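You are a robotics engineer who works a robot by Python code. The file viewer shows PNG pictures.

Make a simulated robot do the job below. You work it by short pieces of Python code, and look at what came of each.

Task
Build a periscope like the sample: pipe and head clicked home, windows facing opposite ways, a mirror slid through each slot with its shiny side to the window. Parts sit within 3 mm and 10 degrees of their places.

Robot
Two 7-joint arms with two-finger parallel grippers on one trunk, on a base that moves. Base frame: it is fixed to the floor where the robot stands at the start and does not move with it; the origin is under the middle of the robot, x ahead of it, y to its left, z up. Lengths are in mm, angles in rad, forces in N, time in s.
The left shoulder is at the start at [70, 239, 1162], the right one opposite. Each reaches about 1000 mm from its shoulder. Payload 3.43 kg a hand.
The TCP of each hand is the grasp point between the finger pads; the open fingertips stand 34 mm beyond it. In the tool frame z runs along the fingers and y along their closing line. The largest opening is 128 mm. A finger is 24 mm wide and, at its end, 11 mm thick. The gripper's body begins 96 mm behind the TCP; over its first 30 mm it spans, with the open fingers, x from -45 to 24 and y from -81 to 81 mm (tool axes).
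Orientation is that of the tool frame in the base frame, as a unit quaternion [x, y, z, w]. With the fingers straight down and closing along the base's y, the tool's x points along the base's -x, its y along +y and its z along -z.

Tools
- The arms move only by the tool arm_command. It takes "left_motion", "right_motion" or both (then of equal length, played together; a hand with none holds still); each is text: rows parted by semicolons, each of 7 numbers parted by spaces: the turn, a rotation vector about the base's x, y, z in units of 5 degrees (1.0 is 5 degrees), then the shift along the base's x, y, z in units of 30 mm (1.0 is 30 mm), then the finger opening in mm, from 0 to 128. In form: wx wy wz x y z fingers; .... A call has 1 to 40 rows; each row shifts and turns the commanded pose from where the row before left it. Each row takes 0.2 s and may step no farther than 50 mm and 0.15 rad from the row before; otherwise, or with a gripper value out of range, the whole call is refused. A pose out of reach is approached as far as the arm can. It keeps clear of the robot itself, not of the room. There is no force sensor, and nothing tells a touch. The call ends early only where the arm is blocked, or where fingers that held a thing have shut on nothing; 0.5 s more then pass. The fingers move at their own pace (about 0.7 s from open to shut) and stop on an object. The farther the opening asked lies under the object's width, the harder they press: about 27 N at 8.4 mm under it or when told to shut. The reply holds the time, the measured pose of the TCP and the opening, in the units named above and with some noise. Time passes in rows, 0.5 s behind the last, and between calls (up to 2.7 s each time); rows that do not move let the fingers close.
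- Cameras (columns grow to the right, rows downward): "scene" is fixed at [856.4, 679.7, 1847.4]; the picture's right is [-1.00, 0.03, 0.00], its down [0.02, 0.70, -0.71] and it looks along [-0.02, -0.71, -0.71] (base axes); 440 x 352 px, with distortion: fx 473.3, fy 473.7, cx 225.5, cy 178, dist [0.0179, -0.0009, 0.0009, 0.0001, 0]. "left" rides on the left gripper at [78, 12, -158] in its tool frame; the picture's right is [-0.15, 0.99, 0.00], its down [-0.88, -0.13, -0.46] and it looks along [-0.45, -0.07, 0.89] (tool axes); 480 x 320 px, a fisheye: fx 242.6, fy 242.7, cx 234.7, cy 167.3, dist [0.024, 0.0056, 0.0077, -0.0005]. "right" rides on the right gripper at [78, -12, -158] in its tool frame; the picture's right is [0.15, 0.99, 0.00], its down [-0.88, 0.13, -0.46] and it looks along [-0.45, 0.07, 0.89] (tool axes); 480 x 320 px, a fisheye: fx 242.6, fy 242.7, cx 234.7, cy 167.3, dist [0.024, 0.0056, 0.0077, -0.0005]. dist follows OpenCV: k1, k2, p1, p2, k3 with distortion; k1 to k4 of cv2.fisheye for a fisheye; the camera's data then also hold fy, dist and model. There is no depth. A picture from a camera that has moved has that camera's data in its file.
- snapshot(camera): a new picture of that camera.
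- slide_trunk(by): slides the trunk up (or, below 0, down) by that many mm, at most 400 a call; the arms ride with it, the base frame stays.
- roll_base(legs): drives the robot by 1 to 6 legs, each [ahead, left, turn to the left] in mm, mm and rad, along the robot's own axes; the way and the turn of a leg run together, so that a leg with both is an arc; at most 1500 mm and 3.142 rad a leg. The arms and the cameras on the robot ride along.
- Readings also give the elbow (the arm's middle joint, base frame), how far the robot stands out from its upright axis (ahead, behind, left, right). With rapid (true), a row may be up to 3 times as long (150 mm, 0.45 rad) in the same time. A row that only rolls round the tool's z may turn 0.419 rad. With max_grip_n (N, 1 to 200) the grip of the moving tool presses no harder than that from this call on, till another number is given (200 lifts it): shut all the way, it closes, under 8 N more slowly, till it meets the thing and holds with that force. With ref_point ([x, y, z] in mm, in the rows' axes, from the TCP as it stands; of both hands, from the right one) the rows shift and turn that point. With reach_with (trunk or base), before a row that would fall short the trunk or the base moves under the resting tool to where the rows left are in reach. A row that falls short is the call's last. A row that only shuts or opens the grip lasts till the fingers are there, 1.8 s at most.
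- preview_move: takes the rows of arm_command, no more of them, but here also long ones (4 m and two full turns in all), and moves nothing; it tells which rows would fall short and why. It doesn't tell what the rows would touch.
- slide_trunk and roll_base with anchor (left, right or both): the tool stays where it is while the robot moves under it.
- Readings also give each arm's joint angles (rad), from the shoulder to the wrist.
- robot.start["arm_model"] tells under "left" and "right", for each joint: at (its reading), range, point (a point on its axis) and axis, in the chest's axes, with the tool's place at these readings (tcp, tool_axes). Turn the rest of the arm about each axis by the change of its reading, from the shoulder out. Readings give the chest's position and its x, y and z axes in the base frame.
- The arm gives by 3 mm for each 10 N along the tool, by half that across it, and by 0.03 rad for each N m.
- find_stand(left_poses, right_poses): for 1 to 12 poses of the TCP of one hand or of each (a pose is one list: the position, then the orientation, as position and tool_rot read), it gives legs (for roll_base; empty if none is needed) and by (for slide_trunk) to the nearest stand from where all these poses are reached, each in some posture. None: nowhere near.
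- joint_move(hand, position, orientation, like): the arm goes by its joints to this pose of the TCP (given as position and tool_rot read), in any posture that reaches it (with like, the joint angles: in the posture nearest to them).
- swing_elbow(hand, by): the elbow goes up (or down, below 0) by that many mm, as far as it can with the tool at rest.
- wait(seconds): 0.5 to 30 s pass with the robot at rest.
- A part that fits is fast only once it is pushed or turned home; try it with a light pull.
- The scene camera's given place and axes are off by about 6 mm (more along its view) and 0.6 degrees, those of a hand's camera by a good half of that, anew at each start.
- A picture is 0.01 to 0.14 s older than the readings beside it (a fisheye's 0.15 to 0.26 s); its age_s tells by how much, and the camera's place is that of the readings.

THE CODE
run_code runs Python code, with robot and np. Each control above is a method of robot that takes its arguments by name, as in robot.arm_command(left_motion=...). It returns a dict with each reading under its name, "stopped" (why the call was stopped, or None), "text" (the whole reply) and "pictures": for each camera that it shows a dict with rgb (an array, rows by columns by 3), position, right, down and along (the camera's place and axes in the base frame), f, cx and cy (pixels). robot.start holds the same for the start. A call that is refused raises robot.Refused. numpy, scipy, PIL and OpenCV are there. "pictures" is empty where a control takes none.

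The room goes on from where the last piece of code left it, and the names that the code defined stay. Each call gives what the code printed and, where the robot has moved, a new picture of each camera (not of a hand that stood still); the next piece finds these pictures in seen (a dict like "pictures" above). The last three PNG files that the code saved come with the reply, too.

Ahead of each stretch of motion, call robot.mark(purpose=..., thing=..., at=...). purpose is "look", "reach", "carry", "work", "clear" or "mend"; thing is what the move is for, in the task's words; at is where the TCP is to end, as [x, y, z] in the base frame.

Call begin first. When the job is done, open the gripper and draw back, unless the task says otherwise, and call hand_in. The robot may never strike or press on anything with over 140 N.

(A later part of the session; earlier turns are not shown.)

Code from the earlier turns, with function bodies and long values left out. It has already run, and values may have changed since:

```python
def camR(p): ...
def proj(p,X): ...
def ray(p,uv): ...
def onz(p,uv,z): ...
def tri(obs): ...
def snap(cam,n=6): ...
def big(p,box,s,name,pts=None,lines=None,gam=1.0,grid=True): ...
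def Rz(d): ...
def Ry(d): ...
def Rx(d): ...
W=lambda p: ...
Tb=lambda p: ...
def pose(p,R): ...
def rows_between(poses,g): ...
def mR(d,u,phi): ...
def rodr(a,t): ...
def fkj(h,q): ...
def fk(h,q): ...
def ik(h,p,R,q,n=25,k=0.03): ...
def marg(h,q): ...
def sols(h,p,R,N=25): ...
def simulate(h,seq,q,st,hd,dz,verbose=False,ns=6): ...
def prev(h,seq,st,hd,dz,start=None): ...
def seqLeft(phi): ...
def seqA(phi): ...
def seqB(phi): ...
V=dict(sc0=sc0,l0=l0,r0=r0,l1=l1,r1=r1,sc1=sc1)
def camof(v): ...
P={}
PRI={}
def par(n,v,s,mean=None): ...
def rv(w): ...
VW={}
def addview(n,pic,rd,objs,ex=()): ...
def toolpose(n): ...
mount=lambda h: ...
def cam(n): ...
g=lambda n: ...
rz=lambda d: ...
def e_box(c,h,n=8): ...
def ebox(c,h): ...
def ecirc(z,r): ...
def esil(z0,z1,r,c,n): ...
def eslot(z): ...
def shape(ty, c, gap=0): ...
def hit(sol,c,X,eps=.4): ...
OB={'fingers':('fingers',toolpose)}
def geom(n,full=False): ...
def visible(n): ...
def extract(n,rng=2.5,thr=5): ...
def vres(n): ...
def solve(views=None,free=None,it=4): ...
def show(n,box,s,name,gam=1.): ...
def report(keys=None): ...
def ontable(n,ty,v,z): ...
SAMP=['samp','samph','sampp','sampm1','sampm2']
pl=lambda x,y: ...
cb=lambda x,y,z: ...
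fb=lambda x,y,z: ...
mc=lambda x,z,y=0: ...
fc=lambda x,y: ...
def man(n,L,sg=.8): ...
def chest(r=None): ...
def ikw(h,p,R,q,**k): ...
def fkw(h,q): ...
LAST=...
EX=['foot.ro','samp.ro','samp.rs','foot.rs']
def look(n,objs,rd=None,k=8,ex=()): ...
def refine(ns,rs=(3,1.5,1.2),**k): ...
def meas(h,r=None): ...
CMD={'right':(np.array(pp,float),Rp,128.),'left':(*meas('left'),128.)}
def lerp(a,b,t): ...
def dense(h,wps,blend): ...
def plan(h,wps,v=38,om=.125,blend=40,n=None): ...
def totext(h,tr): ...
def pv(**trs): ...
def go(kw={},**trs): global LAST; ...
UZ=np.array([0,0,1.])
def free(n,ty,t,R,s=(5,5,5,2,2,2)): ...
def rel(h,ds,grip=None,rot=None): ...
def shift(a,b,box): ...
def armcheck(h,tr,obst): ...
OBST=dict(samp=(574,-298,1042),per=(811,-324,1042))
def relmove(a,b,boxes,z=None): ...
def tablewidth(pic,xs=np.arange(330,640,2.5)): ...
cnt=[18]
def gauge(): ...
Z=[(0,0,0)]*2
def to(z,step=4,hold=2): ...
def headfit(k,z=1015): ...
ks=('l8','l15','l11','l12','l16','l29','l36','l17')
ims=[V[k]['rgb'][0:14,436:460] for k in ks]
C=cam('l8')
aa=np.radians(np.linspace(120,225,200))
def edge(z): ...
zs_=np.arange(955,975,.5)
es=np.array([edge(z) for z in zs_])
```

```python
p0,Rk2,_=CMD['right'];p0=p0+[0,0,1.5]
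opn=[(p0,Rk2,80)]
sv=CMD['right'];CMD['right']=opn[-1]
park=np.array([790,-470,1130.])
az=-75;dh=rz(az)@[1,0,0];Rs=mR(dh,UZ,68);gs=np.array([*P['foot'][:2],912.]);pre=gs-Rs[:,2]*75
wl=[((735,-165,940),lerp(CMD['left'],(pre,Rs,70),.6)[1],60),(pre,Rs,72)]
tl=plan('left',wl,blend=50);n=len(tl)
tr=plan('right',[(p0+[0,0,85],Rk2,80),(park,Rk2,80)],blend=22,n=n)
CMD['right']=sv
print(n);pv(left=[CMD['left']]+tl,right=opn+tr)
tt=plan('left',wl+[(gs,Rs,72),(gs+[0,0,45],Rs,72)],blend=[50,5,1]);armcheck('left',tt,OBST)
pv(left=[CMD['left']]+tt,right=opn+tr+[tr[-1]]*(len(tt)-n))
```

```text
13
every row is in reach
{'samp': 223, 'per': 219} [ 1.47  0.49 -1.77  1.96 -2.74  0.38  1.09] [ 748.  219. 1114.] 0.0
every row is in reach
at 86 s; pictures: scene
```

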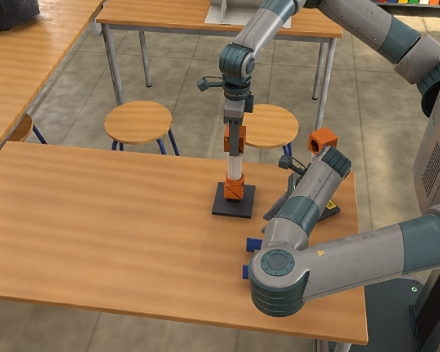

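```python
for az,th in((-85,60),(-100,55),(-100,65),(-100,75)):
    dh=rz(az)@[1,0,0];Rs=mR(dh,UZ,th);pre=gs-Rs[:,2]*75
    wl=[((750,-165,945),lerp(CMD['left'],(pre,Rs,70),.55)[1],60),(pre,Rs,72)]
    armcheck('left',plan('left',wl+[(gs,Rs,72)],blend=[50,5]),OBST)
```

```text
{'samp': 223, 'per': 205} [ 1.58  0.43 -1.95  1.82 -2.06  0.17  0.43] [ 757.  192. 1154.] 0.0
{'samp': 223, 'per': 194} [ 1.44  0.42 -1.69  1.64 -1.14  0.56 -0.7 ] [ 754.  188. 1105.] 0.0
{'samp': 224, 'per': 214} [ 1.86  0.18 -2.5   1.63 -2.07 -0.55  0.59] [ 755.  100. 1257.] 0.0
{'samp': 224, 'per': 228} [ 1.63  0.35 -2.2   1.59 -2.4  -0.49  0.71] [ 762.  165. 1165.] 0.0
at 86 s; pictures: none, as the robot has not moved
```

```python
dh=rz(-100)@[1,0,0];Rs=mR(dh,UZ,55);gs=np.array([*P['foot'][:2],916.]);pre=gs-Rs[:,2]*75
wl=[((765,-160,950),lerp(CMD['left'],(pre,Rs,70),.55)[1],60),(pre,Rs,72)]
robot.mark(purpose='clear',thing='head',at=list(map(float,park)))
r=go(dict(max_grip_n=200),right=opn)
tl=plan('left',wl,blend=50);n=len(tl)
tr=plan('right',[(p0+[0,0,85],Rk2,80),(park,Rk2,80)],blend=22,n=n-3)
tl=[CMD['left']]+tl+[tl[-1]]*2;tr=tr+[tr[-1]]*(len(tl)-len(tr))
t=robot.preview_move(left_motion=totext('left',tl),right_motion=totext('right',tr))['text'];print(t)
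if 'short' not in t:
    robot.mark(purpose='mend',thing='pipe',at=list(map(float,gs)))
    r=go(left=tl,right=tr)
```

```text
[] t 86.6
right cmd [ 810.25 -322.66 1017.5 ] meas [ 810.4 -322.7 1017.6] err [ 0.15 -0.04  0.1 ] rot [ 0.08  0.02 -0.1 ] gap 79.9 q [ 2.05  0.44 -2.02  1.72 -1.17  1.3   1.15] trunk [-642.0, 298.0]
every row is in reach
[] t 90.6
left cmd [ 821.71 -263.17  959.02] meas [ 819.5 -261.6  960.8] err [-2.21  1.57  1.78] rot [ 0.14 -0.21 -0.04] gap 72.6 q [ 1.45  0.57 -1.57  1.75 -1.15  0.68 -0.68] trunk [-642.0, 298.0]
right cmd [ 790. -470. 1130.] meas [ 790.1 -468.1 1130.8] err [0.1 1.9 0.8] rot [ 0.08  0.02 -0.1 ] gap 79.9 q [ 2.21  0.69 -1.99  1.65 -1.1   1.55  0.87] trunk [-642.0, 298.0]
at 91 s; pictures: scene, right, left
```

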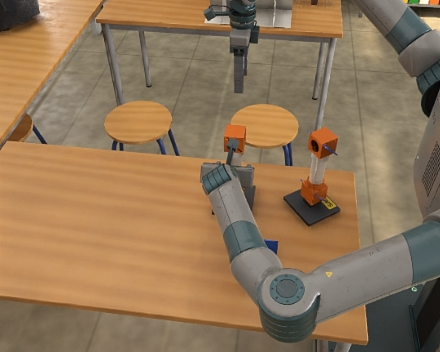

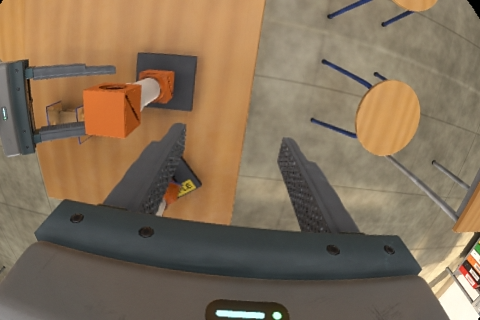

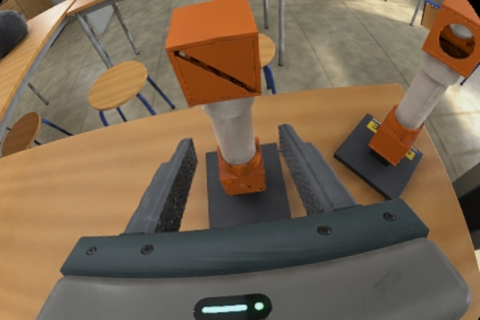

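```python
free('h40','head',[811,-323.7,1014.3],rz(P['foot'][2]))
P['zp'][0]=223
EXP=['footp.bot','footp.rc','footp.cs','sampp.bot']
look('l40',['foot','footp','h40']+SAMP,ex=EXP,k=10);look('r40',['foot','footp','h40'],ex=EXP);look('sc40',['h40']+SAMP,ex=[(225,137,242,170)])
PRI['vl40'][1][:3]=1.2
refine(['l40','r40','sc40'],rs=(4,2,1.2),views=['l40','r40','sc40'],free=['h40','vl40','vr40'])
report(['h40','vl40','vr40']);print(g('zt')+g('zh'),toolpose('l40')[0])
show('l40',(155,0,300,205),5,'a.png');show('l40',(330,0,480,205),5,'b.png');big(V['l40'],(160,20,270,125),10,'c.png',gam=.7)
```

```text
l40 341 0.22385095486084305
r40 253 0.13042719249825216
sc40 295 0.21098716960875327
h40 [ 810.82 -323.43 1013.45   -0.14   -0.33   -0.24] [0.13, 0.2, 0.2, 0.18, 0.19, 0.19]
vl40 [-0.75 -0.35 -0.98 -0.09  0.08 -0.07] [0.23, 0.22, 0.2, 0.04, 0.04, 0.04]
vr40 [ 0.19 -1.03 -0.44 -0.    0.01 -0.03] [0.36, 0.45, 0.49, 0.06, 0.04, 0.07]
1014.1717696961873 [ 819.37 -261.21  960.52]
at 91 s; pictures: a.png, b.png, c.png
```

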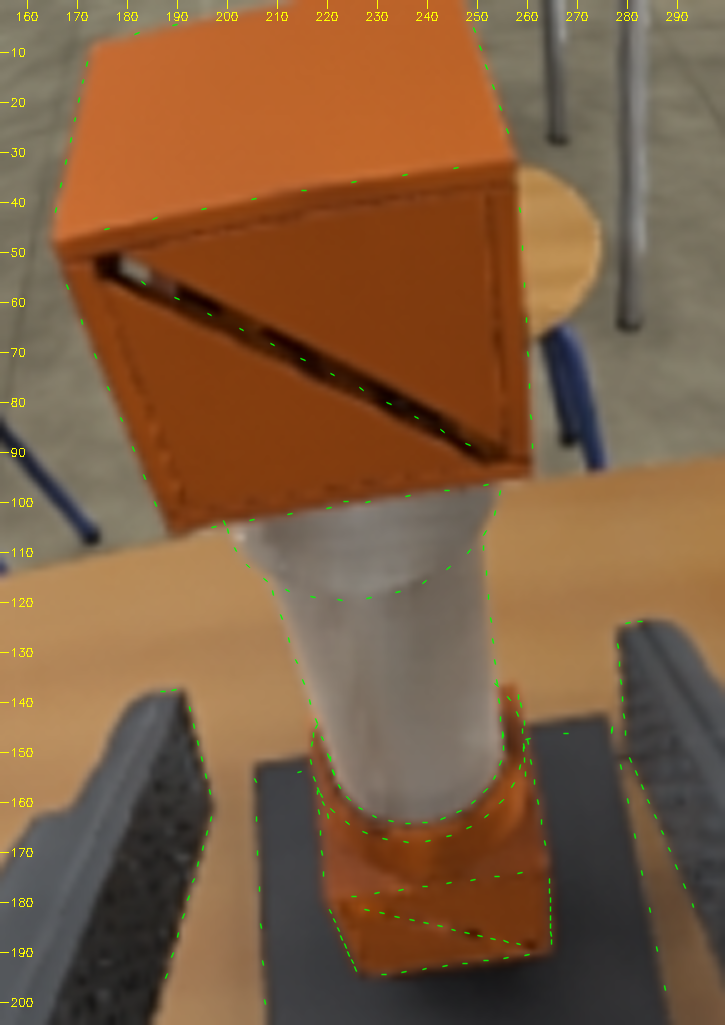

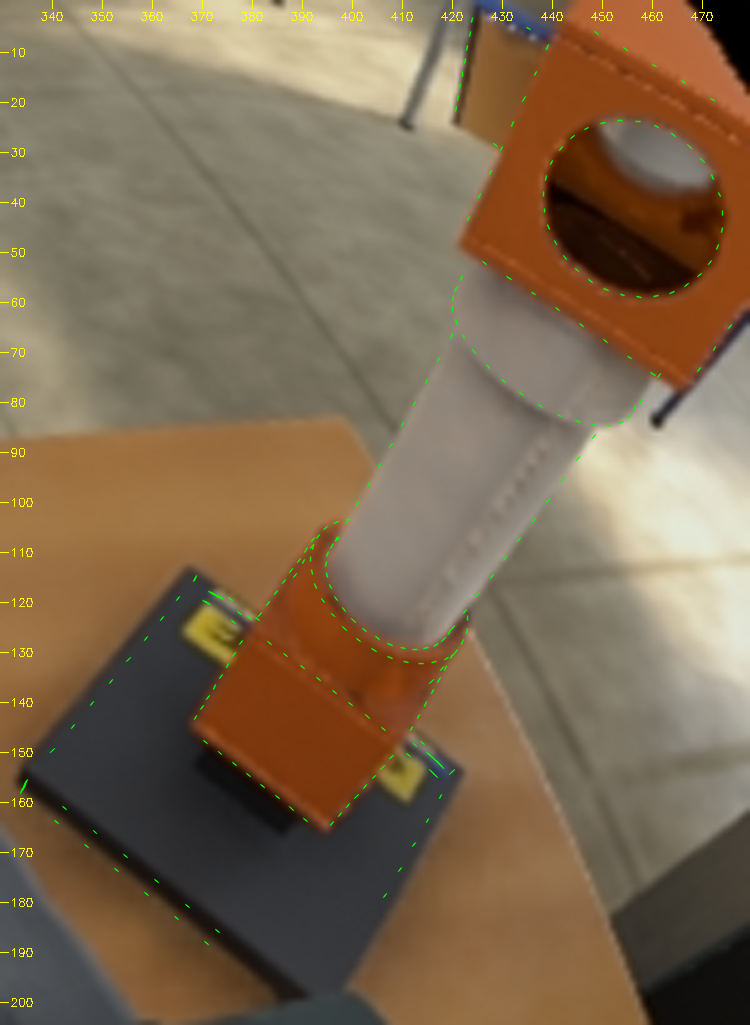

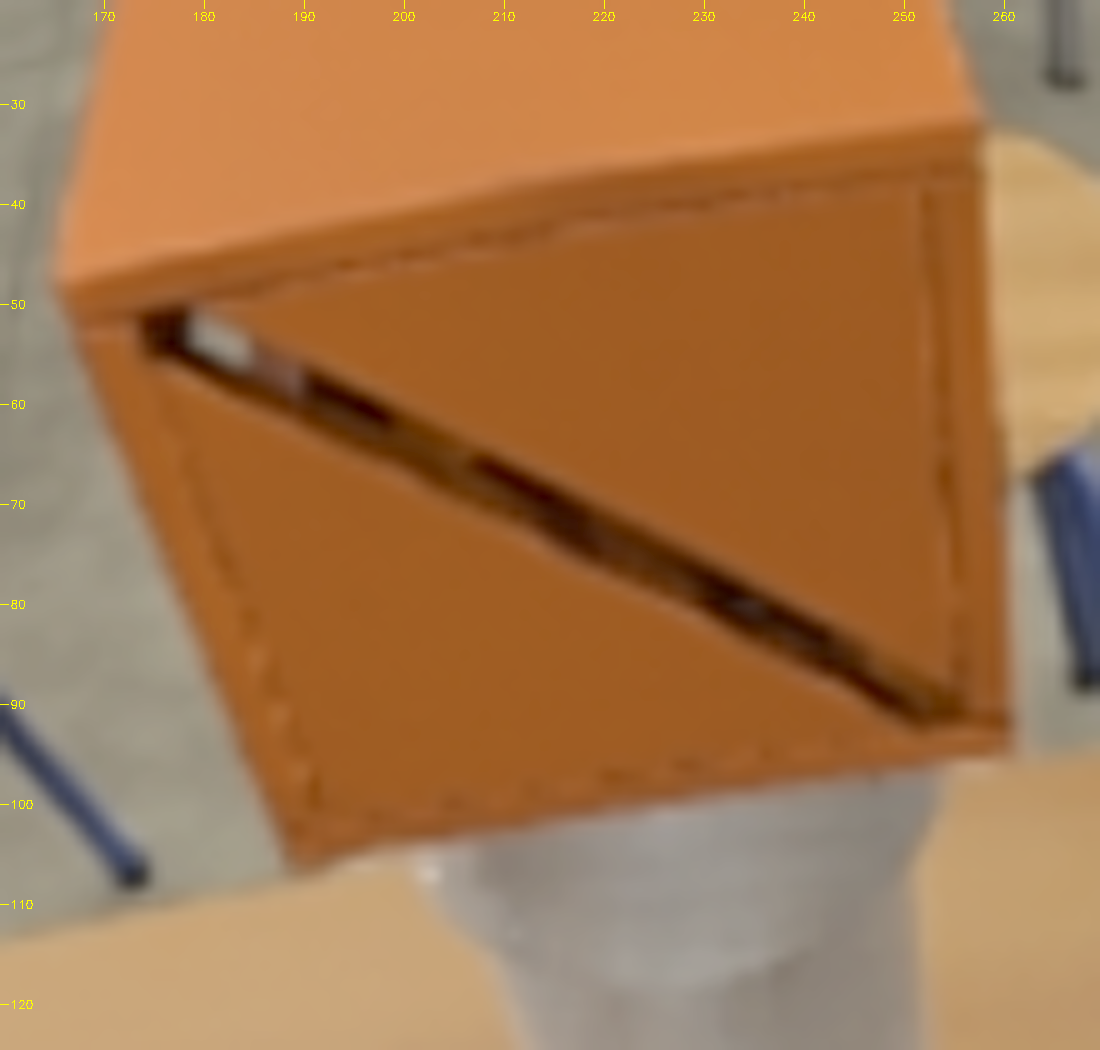

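```python
CMD['left']=(CMD['left'][0]+[-2.1,1.85,1.6],CMD['left'][1],72.)
tl=plan('left',[(gs,Rs,64)],v=22);r=go(left=tl+[tl[-1]]*2)
look('l41',['foot','footp','h40']+SAMP,ex=EXP)
refine(['l41'],rs=(3,1.5,1.2),views=['l41'],free=['vl41']);print(P['vl41'],toolpose('l41')[0]-gs)
show('l41',(120,0,340,230),4,'a.png')
```

```text
[] t 93.2
left cmd [ 811.04 -323.67  916.  ] meas [ 812.3 -325.2  914.5] err [ 1.26 -1.53 -1.5 ] rot [ 0.25  0.14 -0.23] gap 63.6 q [ 1.4   0.43 -1.61  1.65 -1.22  0.61 -0.65] trunk [-642.0, 298.0]
l41 185 0.17259316939490335
[-0.47  0.07 -0.63 -0.09  0.03 -0.04] [ 1.12 -1.32 -1.08]
at 93 s; pictures: scene, left, a.png
```

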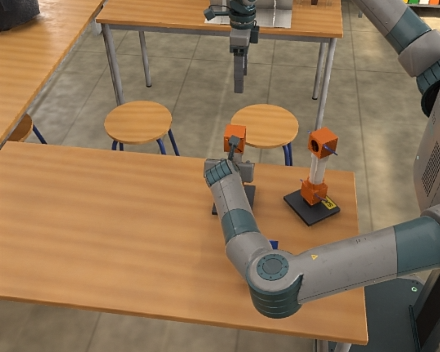

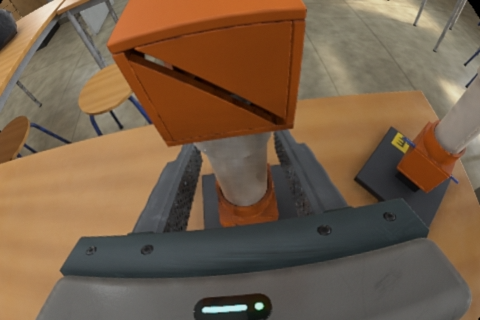

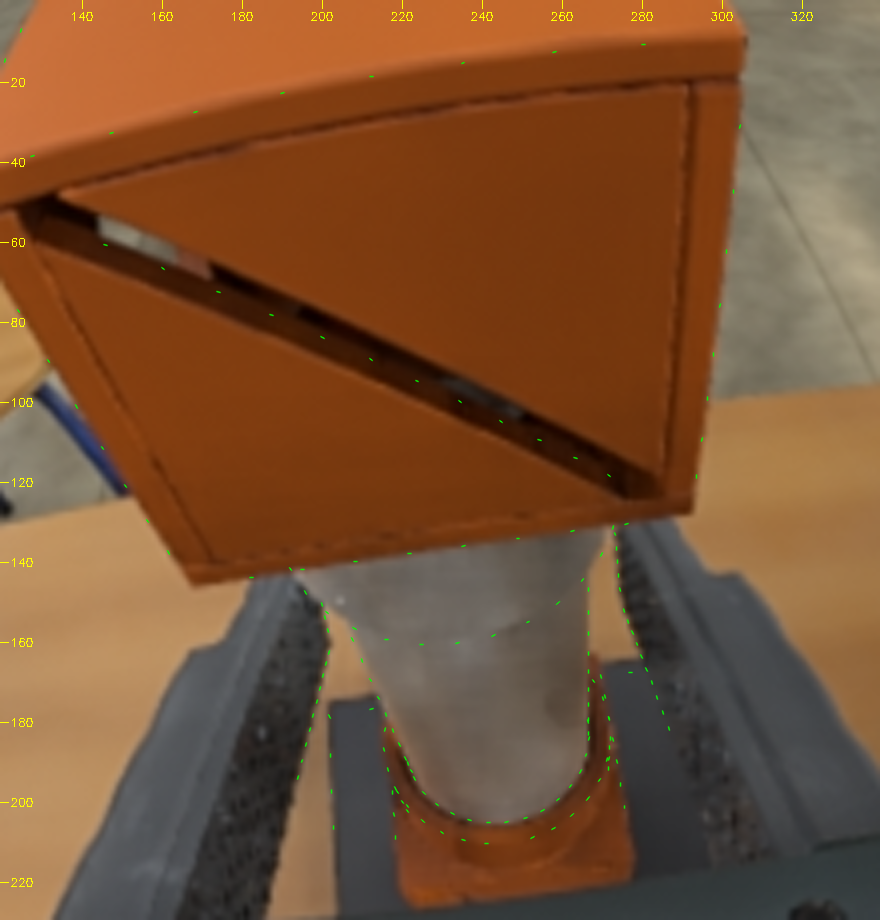

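```python
r=go(left=rel('left',[(-1.2,.6,0),(0,0,0),(0,0,0)],grip=[50,0,0]))
if 36<r['left_finger_gap']<42:
    r=go(left=rel('left',[(0,0,3),(0,0,7),(0,0,12),(0,0,16),(0,0,11),(0,0,3),(0,0,-3),(0,0,-11),(0,0,-10),(0,0,-5),(0,0,-2)]+Z))
free('h42','head',[811,-323.5,1035],rz(P['foot'][2]));free('p42','pipe',[811.2,-323.8,877],np.eye(3),(5,5,5,2,2,.01))
look('l42',['foot','p42','h42']+SAMP,ex=['p42.rc','sampp.bot',(0,215,480,320)]);look('r42',['foot','p42','h42'],ex=['p42.rc','p42.cs',(120,70,152,110)])
refine(['l42','r42'],views=['l42','r42'],free=['h42','p42','vr42','vl42'])
t,R=OB['p42'][1](0);print(P['p42'],P['h42'],'off',t-[*P['foot'][:2],g('zt')+g('zs')],toolpose('l42')[0])
show('l42',(185,125,295,230),8,'a.png');show('r42',(75,45,205,145),7,'b.png')
```

```text
[] t 94.1
left cmd [ 809.84 -323.07  916.  ] meas [ 809.7 -323.7  916.2] err [-0.14 -0.63  0.2 ] rot [ 0.35  0.09 -0.12] gap 39.5 q [ 1.4   0.43 -1.61  1.66 -1.23  0.61 -0.64] trunk [-642.0, 298.0]
[] t 96.8
left cmd [ 809.84 -323.07  937.  ] meas [ 811.5 -324.7  937.4] err [ 1.66 -1.63  0.4 ] rot [ 0.3  -0.01  0.02] gap 39.5 q [ 1.44  0.43 -1.61  1.68 -1.21  0.62 -0.61] trunk [-642.0, 298.0]
l42 143 0.14340447077062396
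r42 229 0.15975508057670468
[ 812.52 -322.27  878.34    0.08    0.5    -0.  ] [ 811.27 -322.24 1036.22    0.15   -0.17    0.39] off [1.48 1.4  3.8 ] [ 812.82 -323.27  938.64]
at 97 s; pictures: scene, left, a.png, b.png
```

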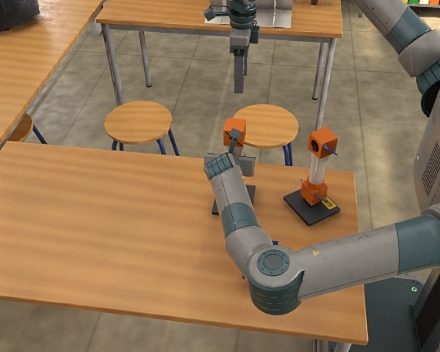

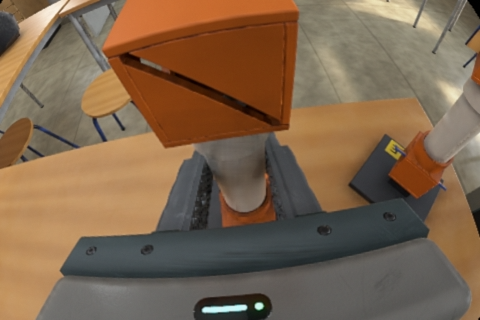

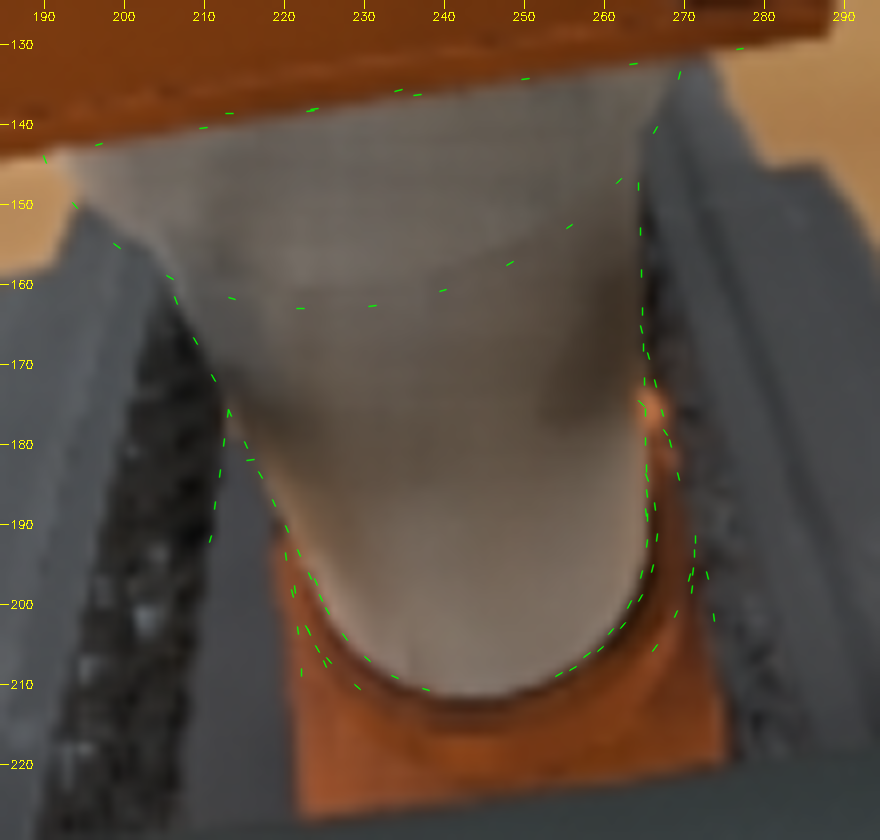

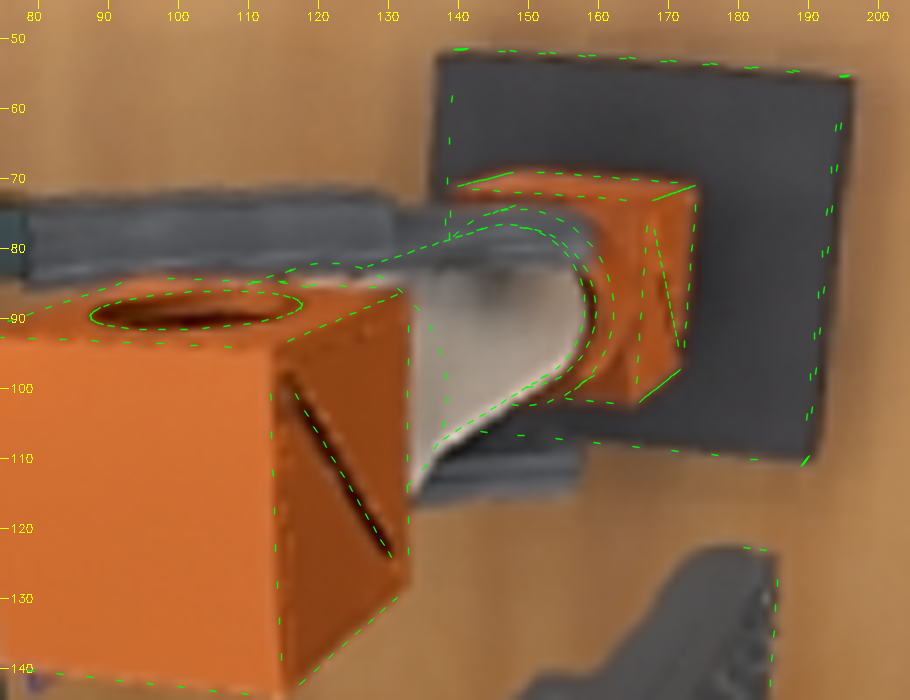

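```python
shape0=shape
def shape(ty,c,gap=0):
    E,so=shape0(ty,c,gap)
    if ty=='fingers': so[-1]=('b',[-10,0,-115],[33,85,20])
    return E,so
VW['l42']['objs']=['foot','p42','h42','samp','fingers'];VW['l42']['ex']=EX+['p42.rc','p42.cs','samp.plate','samp.r','foot.plate']
VW['r42']['ex']=EX+['p42.rc','p42.cs',(70,70,162,85),(130,105,160,120)]
P['p42'][:]=[811.5,-323.5,878,0,0,0]
refine(['l42','r42'],rs=(2,1.2,1.2),views=['l42','r42'],free=['h42','p42','vr42','vl42'])
t,R=OB['p42'][1](0);print(P['p42'],P['h42'],'off',t-[*P['foot'][:2],g('zt')+g('zs')],toolpose('l42')[0])
show('l42',(200,165,290,230),11,'a.png',.7)
```

```text
l42 102 0.12425710676009169
r42 235 0.15697200968340466
[ 812.06 -322.2   876.81    2.03   -0.17   -0.  ] [ 810.91 -322.08 1035.41   -0.05   -0.06    0.44] off [1.02 1.47 2.27] [ 812.32 -323.31  937.53]
at 97 s; pictures: a.png
```

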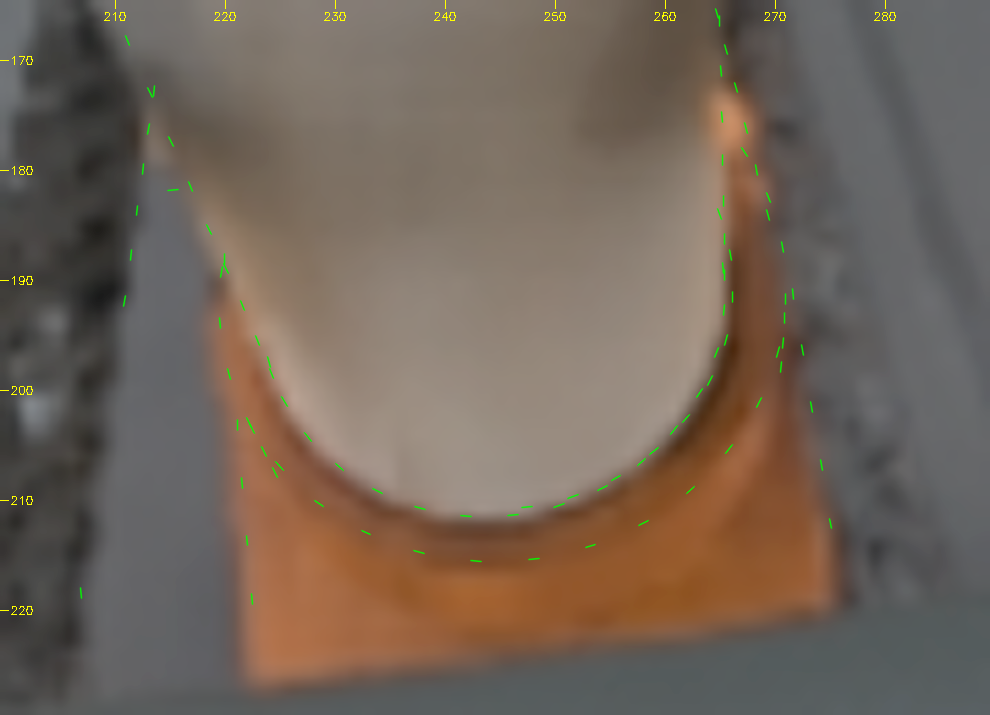

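```python
def hg(z=1014.,left=True):
    n=cnt[0];cnt[0]+=1;a,b='l%d'%n,'r%d'%n
    free('hx','head',[811,-323.5,z],rz(P['foot'][2]))
    look(b,['foot','footp','hx'],ex=['footp',(70,70,170,85),(135,105,170,120),'foot.ri']);V[a]=snap('left',6)
    refine([b],views=[b],free=['hx','v'+b]);VW.pop(b);P.pop('v'+b)
    s=shift(V['r40'],V[b],(90,95,130,145))-shift(V['r40'],V[b],(170,48,202,116))
    print('   ',b,P['hx'],'head shift px',s,'in hand',shift(V['l42'],V[a],(140,40,285,125)))
cnt[0]=43
C=cam('r40');print('px/mm',[proj(C,np.array([811,-340,1030.])+e)-proj(C,[811,-340,1030]) for e in np.eye(3)])
robot.mark(purpose='work',thing='pipe',at=[811,-324,915])
r=go(left=rel('left',[(-.7,-.8,-1),(0,0,-2),(0,0,-2),(0,0,-3)]))
if meas('left')[0][2]-CMD['left'][0][2]<3.2:
    r=go(left=rel('left',[(0,0,-4),(0,0,-4),(0,0,-4),(-.1,-.6,-4),(-.15,-.9,-3)]+Z))
hg()
```

```text
px/mm [array([[-0.15, -0.84]]), array([[-0.75,  0.08]]), array([[-0.36,  0.22]])]
[] t 98.0
left cmd [ 809.14 -323.87  929.  ] meas [ 809.9 -324.   928.6] err [ 0.76 -0.13 -0.4 ] rot [ 0.3  -0.08 -0.13] gap 39.5 q [ 1.43  0.43 -1.62  1.68 -1.22  0.61 -0.62] trunk [-642.0, 298.0]
[] t 99.4
left cmd [ 808.89 -325.37  910.  ] meas [ 811.2 -324.3  915.5] err [2.31 1.07 5.5 ] rot [ 0.3  -0.08 -0.13] gap 39.5 q [ 1.41  0.43 -1.62  1.66 -1.23  0.6  -0.64] trunk [-642.0, 298.0]
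r43 190 0.14915247741822013
    r43 [ 811.22 -323.14 1012.83   -0.09   -0.86   -0.15] head shift px [-0.04 -0.21] in hand [-0.11 -0.17]
at 99 s; pictures: scene, left
```

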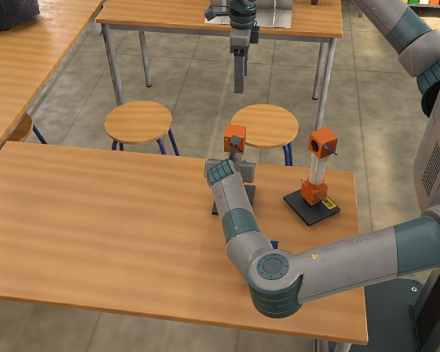

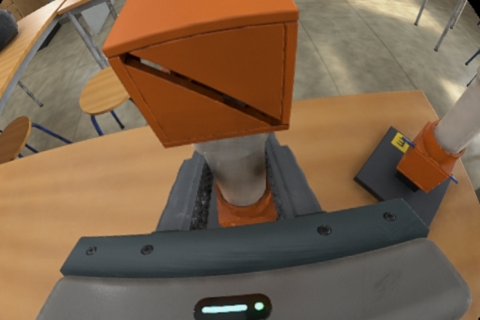

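```python
r=go(left=rel('left',[(.4,.7,2.6),(.3,.6,2.3)]))
r=go(dict(max_grip_n=2),left=rel('left',[(0,0,0)]*2+[(0,0,1),(0,0,1.2),(0,0,1.2)]+Z+[(0,0,0)]));hg()
```

```text
[] t 100.0
left cmd [ 809.59 -324.07  914.9 ] meas [ 811.3 -324.3  915.6] err [ 1.71 -0.23  0.7 ] rot [ 0.3  -0.08 -0.13] gap 39.5 q [ 1.41  0.43 -1.62  1.66 -1.23  0.6  -0.64] trunk [-642.0, 298.0]
[] t 101.7
left cmd [ 809.59 -324.07  918.3 ] meas [ 811.  -326.2  918.2] err [ 1.41 -2.13 -0.1 ] rot [ 0.41 -0.06 -0.23] gap 39.6 q [ 1.41  0.43 -1.62  1.66 -1.23  0.61 -0.63] trunk [-642.0, 298.0]
r44 190 0.12564388391595302
    r44 [ 810.24 -324.37 1014.6     0.12   -1.16   -0.21] head shift px [0.23 1.07] in hand [1.43 3.79]
at 102 s; pictures: scene, left
```

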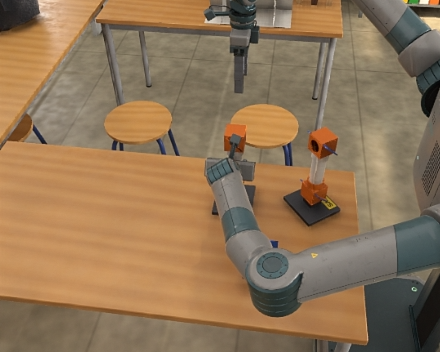

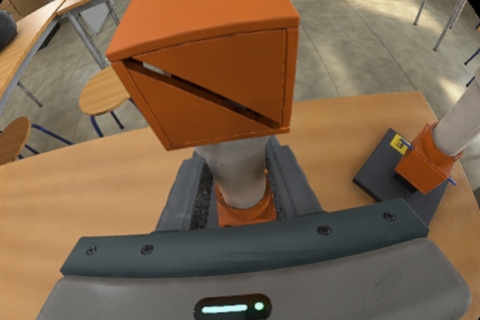

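```python
r=go(left=rel('left',[(0,0,1.5),(0,0,1.5)]+Z+[(0,0,0)]));hg()
def both(n,z=1015.):
    a,b='l%d'%n,'r%d'%n
    free('hx','head',[811,-323.5,z],rz(P['foot'][2]))
    addview(b,V[b],LAST,['foot','footp','hx','fingers'],EX+['footp',(70,70,170,85),(135,105,170,120),'foot.ri'])
    addview(a,V[a],LAST,['foot','footp','hx','samp','fingers'],EX+['footp','foot.plate','samp.r','foot.ri']);PRI['v'+a][1][:3]=3
    refine([a,b],rs=(6,3,1.5,1.2),views=[a,b],free=['hx','v'+a,'v'+b]);print(n,P['hx'],'tcp',toolpose(a)[0],P['hx'][:3]-toolpose(a)[0])
    for k in(a,b): VW.pop(k);P.pop('v'+k)
both(43,1013.5);both(44);both(45,P['hx'][2])
```

```text
[] t 102.8
left cmd [ 809.59 -324.07  921.3 ] meas [ 811.8 -324.5  922.6] err [ 2.21 -0.43  1.3 ] rot [ 0.3  -0.01 -0.34] gap 39.5 q [ 1.41  0.43 -1.61  1.67 -1.22  0.61 -0.63] trunk [-642.0, 298.0]
r45 184 0.12158816855297153
    r45 [ 811.43 -321.82 1018.35   -0.3    -0.95    0.07] head shift px [-3.3   1.32] in hand [2.04 7.91]
l43 100 0.3211358723292097
r43 185 0.18686148943182712
43 [ 810.98 -323.61 1011.81   -1.21    0.03    0.89] tcp [ 810.96 -324.18  916.5 ] [ 0.02  0.58 95.3 ]
l44 99 0.2513364399201398
r44 189 0.15080372187869462
44 [ 810.14 -324.75 1014.3    -1.53   -0.88    0.26] tcp [ 809.95 -325.56  919.38] [ 0.19  0.81 94.91]
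l45 99 0.14278356170112919
r45 184 0.15916921471141565
45 [ 811.39 -321.92 1016.97   -2.38   -0.66    0.74] tcp [ 811.   -323.88  922.52] [ 0.4   1.96 94.45]
at 103 s; pictures: scene, left
```

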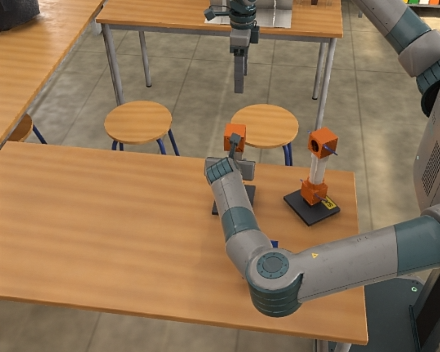

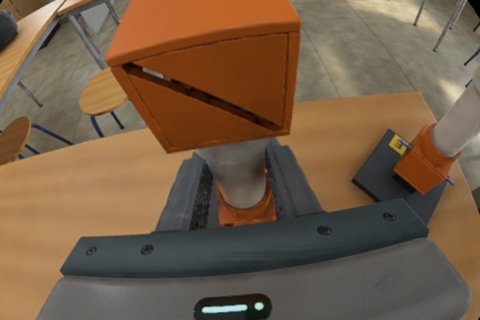

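```python
robot.mark(purpose='mend',thing='pipe',at=[811,-324,915])
p0,R0,_=CMD['left'];R1=rv(rz(-10)@[.8,0,0])@R0;pm=np.array([809.4,-324.2,937.5])
up=plan('left',[(pm+[0,0,115],R1,0)],v=30);sv=CMD['left'];CMD['left']=up[-1];dn=plan('left',[(pm,R1,0)],v=26);CMD['left']=sv
tl=[sv]+up+dn+[dn[-1]]*3
t=robot.preview_move(left_motion=totext('left',tl))['text'];print(t)
if 'short' not in t:
    r=go(dict(max_grip_n=200),left=tl)
    def mouth(n):
        a,b='l%d'%n,'r%d'%n;cnt[0]=n+1
        free('hx','head',[811,-323.5,1035],rz(P['foot'][2]));free('px','pipe',[811.2,-323.8,877],np.eye(3),(5,5,5,.5,.5,.01))
        look(a,['foot','px','hx','samp'],ex=['px.rc','px.cs','samp.plate','samp.r','foot.plate']);look(b,['foot','px','hx'],ex=['px.rc','px.cs',(70,70,162,85),(130,105,160,120)])
        refine([a,b],rs=(5,3,1.5,1.2),views=[a,b],free=['hx','px','v'+a,'v'+b])
        t,R=OB['px'][1](0);print(P['px'],P['hx'],'off',t-[*P['foot'][:2],g('zt')+g('zs')],toolpose(a)[0])
        show(a,(200,165,290,230),11,'a.png',.7);show(b,(75,45,205,145),7,'b.png')
        for k in(a,b): VW.pop(k);P.pop('v'+k)
    mouth(46)
```

```text
every row is in reach
[] t 106.5
left cmd [ 809.4 -324.2  937.5] meas [ 809.5 -322.8  936.9] err [ 0.1  1.4 -0.6] rot [ 0.17  0.15 -0.02] gap 39.2 q [ 1.46  0.43 -1.63  1.68 -1.21  0.61 -0.6 ] trunk [-642.0, 298.0]
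l46 98 0.12768221260001228
r46 243 0.1425911626421845
[ 809.31 -321.09  874.59    0.12    0.2     0.  ] [ 810.06 -322.51 1034.9    -0.29   -0.29    0.44] off [-1.72  2.58  0.05] [ 809.25 -322.91  937.02]
at 107 s; pictures: scene, left, a.png, b.png
```

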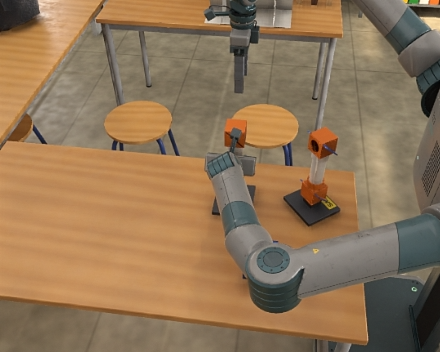

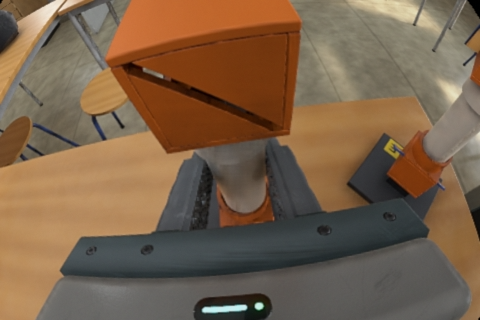

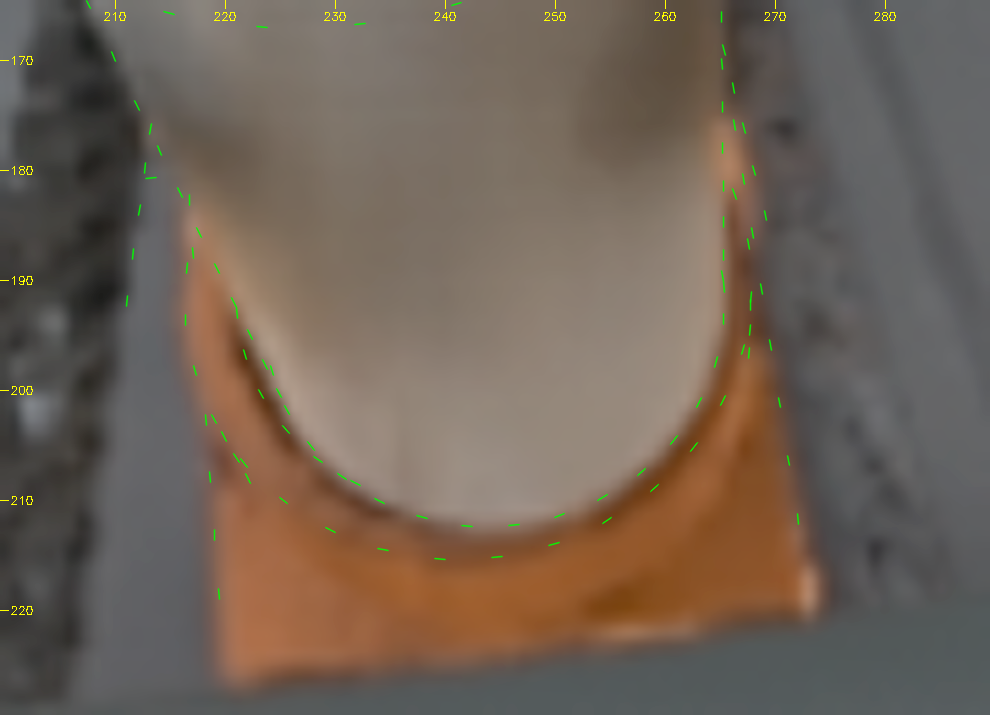

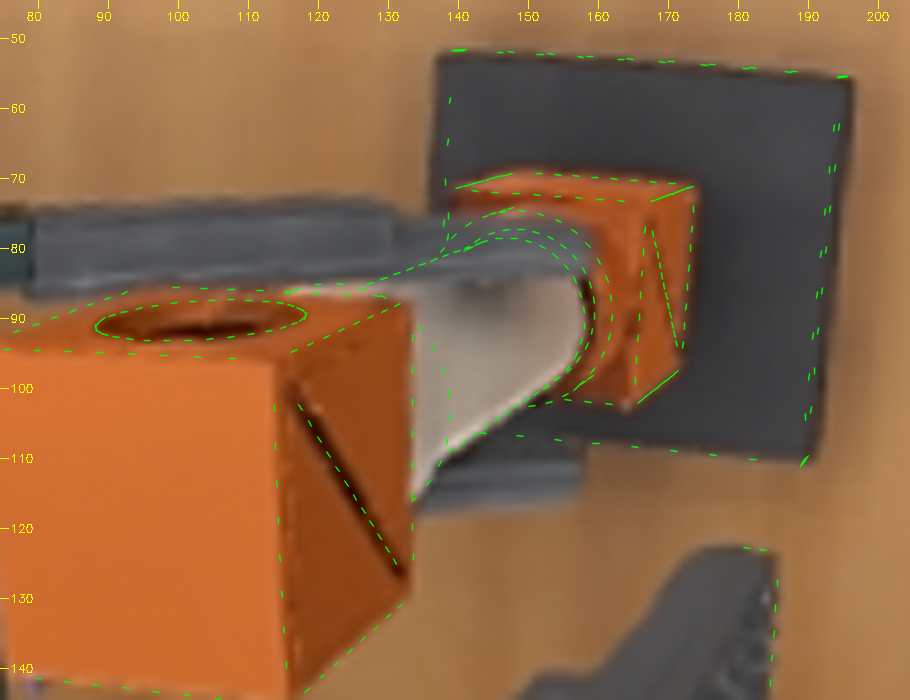

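```python
r=go(left=rel('left',[(1.6,-1.6,-.5),(0,0,-1.5),(0,0,-2),(0,0,-3)]))
if meas('left')[0][2]-CMD['left'][0][2]<3:
    r=go(left=rel('left',[(0,0,-4),(0,0,-4),(0,0,-4),(0,0,-2.4),(-.1,-.6,-2.4)]+Z+[(0,0,0)]));hg()
    r=go(left=rel('left',[(.1,.6,2.3)]))
    r=go(dict(max_grip_n=2),left=rel('left',[(0,0,0)]*2+[(0,0,1),(0,0,1.2),(0,0,1.3)]+Z+[(0,0,0)]));hg()
    both(47,1013.5);both(48)
```

```text
[] t 107.7
left cmd [ 811.  -325.8  930.5] meas [ 813.1 -326.6  931.8] err [ 2.1 -0.8  1.3] rot [ 0.46  0.12 -0.19] gap 39.2 q [ 1.45  0.42 -1.63  1.67 -1.21  0.62 -0.61] trunk [-642.0, 298.0]
[] t 109.4
left cmd [ 810.9 -326.4  913.7] meas [ 811.2 -324.7  917.7] err [0.3 1.7 4. ] rot [ 0.01 -0.06 -0.08] gap 39.2 q [ 1.42  0.42 -1.63  1.66 -1.22  0.6  -0.63] trunk [-642.0, 298.0]
r47 188 0.1331274465470503
    r47 [ 811.09 -323.33 1012.46   -0.14   -0.94    0.26] head shift px [ 0.09 -0.35] in hand [2.02 8.32]
[] t 109.8
left cmd [ 811.  -325.8  916. ] meas [ 811.2 -324.7  917.7] err [0.2 1.1 1.7] rot [ 0.01 -0.06 -0.08] gap 39.2 q [ 1.42  0.42 -1.63  1.66 -1.22  0.6  -0.63] trunk [-642.0, 298.0]
[] t 111.5
left cmd [ 811.  -325.8  919.5] meas [ 811.2 -324.9  917.9] err [ 0.2  0.9 -1.6] rot [ 0.16 -0.   -0.3 ] gap 39.7 q [ 1.42  0.42 -1.63  1.66 -1.22  0.61 -0.63] trunk [-642.0, 298.0]
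r48 181 0.1391974661930857
    r48 [ 811.09 -322.71 1012.92   -0.01   -0.76    0.39] head shift px [-0.06 -0.16] in hand [2.57 9.6 ]
l47 103 0.14126103155606806
r47 188 0.14697296584906216
47 [ 811.16 -323.5  1012.48    0.14   -0.16    0.6 ] tcp [ 810.97 -325.01  916.71] [ 0.19  1.51 95.76]
l48 89 0.11808180506229318
r48 182 0.1280581052371012
48 [ 810.96 -323.6  1013.52    0.11   -0.22    0.66] tcp [ 811.34 -324.44  917.58] [-0.39  0.84 95.94]
at 112 s; pictures: scene, left
```

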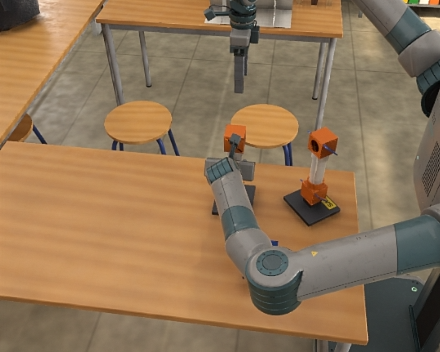

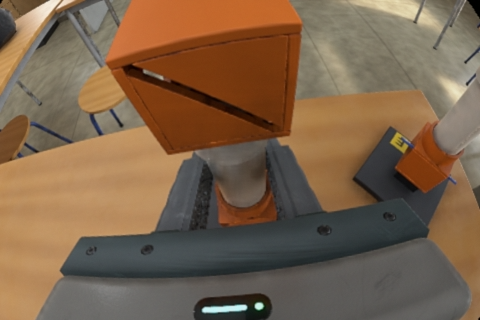

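```python
r=go(dict(max_grip_n=1.5),left=rel('left',[(0,0,1),(0,0,1.5),(0,0,1.5)]+Z+[(0,0,0)]));hg()
both(49,1013.5)
```

```text
[] t 112.8
left cmd [ 811.  -325.8  923.5] meas [ 811.8 -326.5  922.5] err [ 0.8 -0.7 -1. ] rot [ 0.25  0.21 -0.42] gap 39.7 q [ 1.43  0.42 -1.63  1.66 -1.21  0.61 -0.63] trunk [-642.0, 298.0]
r49 178 0.13230150361419346
    r49 [ 812.72 -323.71 1014.86   -0.11   -0.71    0.64] head shift px [-0.99 -0.76] in hand [-29.36   1.88]
l49 87 0.15358775934540908
r49 182 0.16235966329078844
49 [ 812.7  -324.12 1014.93   -2.31   -1.04    1.05] tcp [ 812.01 -326.52  922.31] [ 0.69  2.41 92.62]
at 113 s; pictures: scene, left
```

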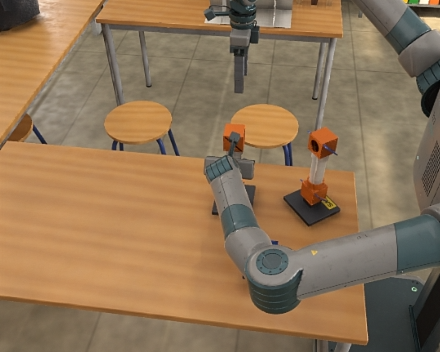

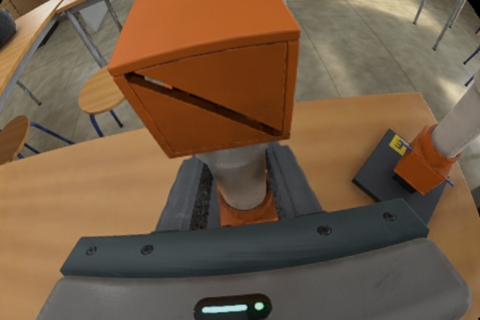

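```python
for n in (43,44,45,47,48,49):
    k='r%d'%n;print(k,'head',shift(V['r40'],V[k],(90,95,130,145)),'foot',shift(V['r40'],V[k],(170,48,202,116)),'samp',shift(V['r40'],V[k],(186,160,208,200)),'stool',shift(V['r40'],V[k],(345,70,430,165)))
    k='l%d'%n;print('    ',k,'head',shift(V['l47'],V[k],(150,100,300,170)) if n>44 else '', 'samp',shift(V['l47'],V[k],(350,120,460,200)))
ims=[V[k]['rgb'][120:235,160:300] for k in('l47','l48','l49')]
big(np.concatenate(ims,1),(0,0,420,115),3.4,'a.png',gam=.7)
ims=[V[k]['rgb'][45:150,75:205] for k in('r47','r48','r49')]
big(np.concatenate(ims,1),(0,0,390,105),3.6,'b.png',gam=.8)
```

```text
r43 head [ 0.14 -0.53] foot [ 0.19 -0.32] samp [ 0.1  -0.23] stool [ 0.1  -0.11]
     l43 head  samp [ 0.71 -0.46]
r44 head [0.12 0.77] foot [-0.11 -0.3 ] samp [-0.16 -0.22] stool [ 0.09 -0.17]
     l44 head  samp [-0.7   1.26]
r45 head [-3.42  1.07] foot [-0.12 -0.25] samp [-0.11 -0.12] stool [ 0.11 -0.13]
     l45 head [ 0.06 -0.23] samp [-1.99  1.74]
r47 head [ 0.29 -0.75] foot [ 0.2 -0.4] samp [ 0.18 -0.26] stool [ 0.11 -0.14]
     l47 head [0. 0.] samp [0. 0.]
r48 head [-0.04 -0.44] foot [ 0.03 -0.28] samp [ 0.   -0.19] stool [ 0.1  -0.17]
     l48 head [0.22 0.78] samp [-0.37 -0.17]
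r49 head [-1.12 -1.07] foot [-0.13 -0.31] samp [-0.13 -0.14] stool [ 0.11 -0.18]
     l49 head [0.24 4.23] samp [-1.72  2.21]
at 113 s; pictures: a.png, b.png
```

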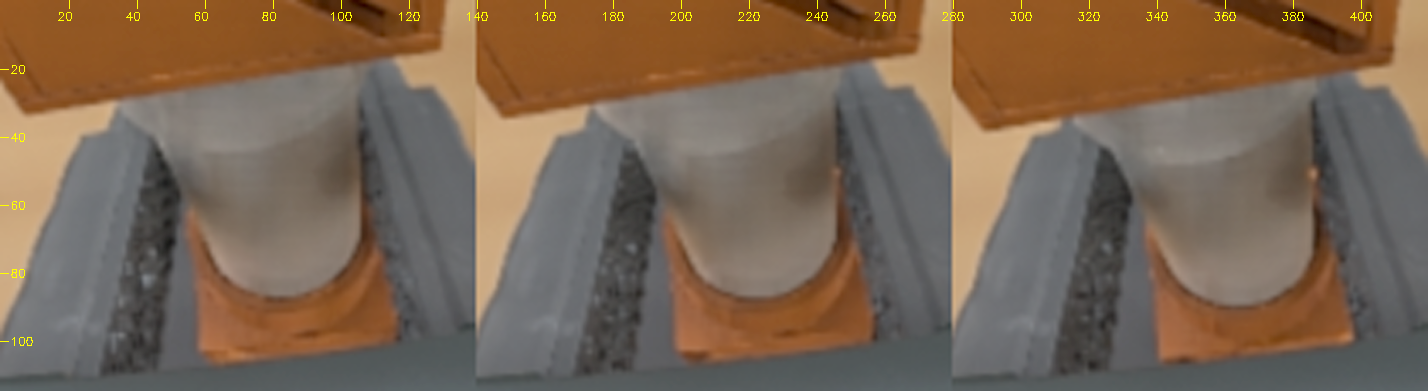

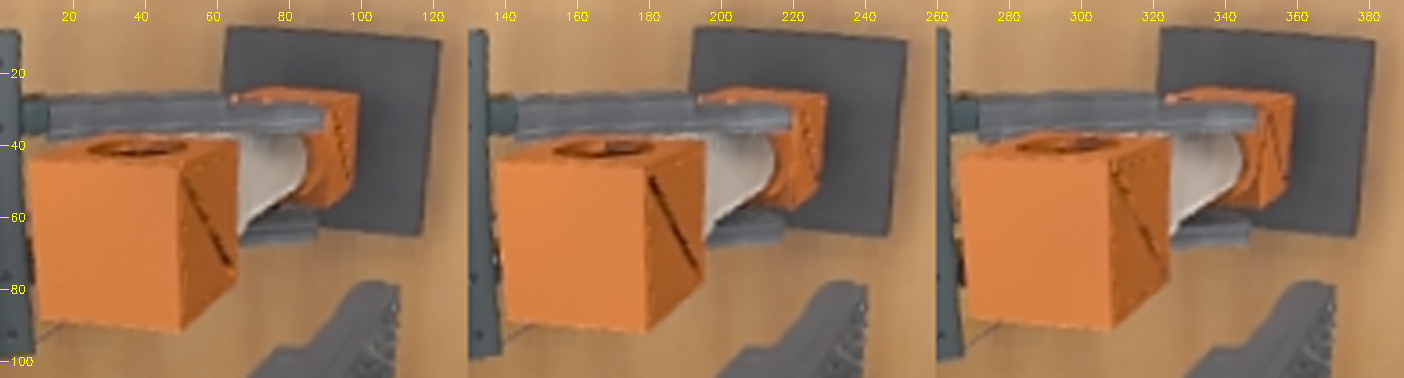

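```python
p0,R0,_=CMD['left'];pm=np.array([810.3,-325.0,941.5])
up=plan('left',[(pm+[0,0,30],R0,0)],v=22);sv=CMD['left'];CMD['left']=up[-1];dn=plan('left',[(pm,R0,0)],v=16);CMD['left']=sv
r=go(dict(max_grip_n=200),left=[sv]+up+dn+[dn[-1]]*3);mouth(50)
```

```text
[] t 115.7
left cmd [ 810.3 -325.   941.5] meas [ 812.1 -325.9  941.2] err [ 1.8 -0.9 -0.3] rot [ 0.21 -0.3  -0.34] gap 39.3 q [ 1.45  0.43 -1.61  1.68 -1.22  0.63 -0.6 ] trunk [-642.0, 298.0]
l50 122 0.12498208144921846
r50 228 0.13928402375850402
[ 811.95 -322.53  877.06    0.1     0.1     0.  ] [ 811.79 -322.98 1034.33    0.18   -0.27    0.81] off [0.91 1.15 2.51] [ 811.48 -325.32  941.09]
at 116 s; pictures: scene, left, a.png, b.png
```

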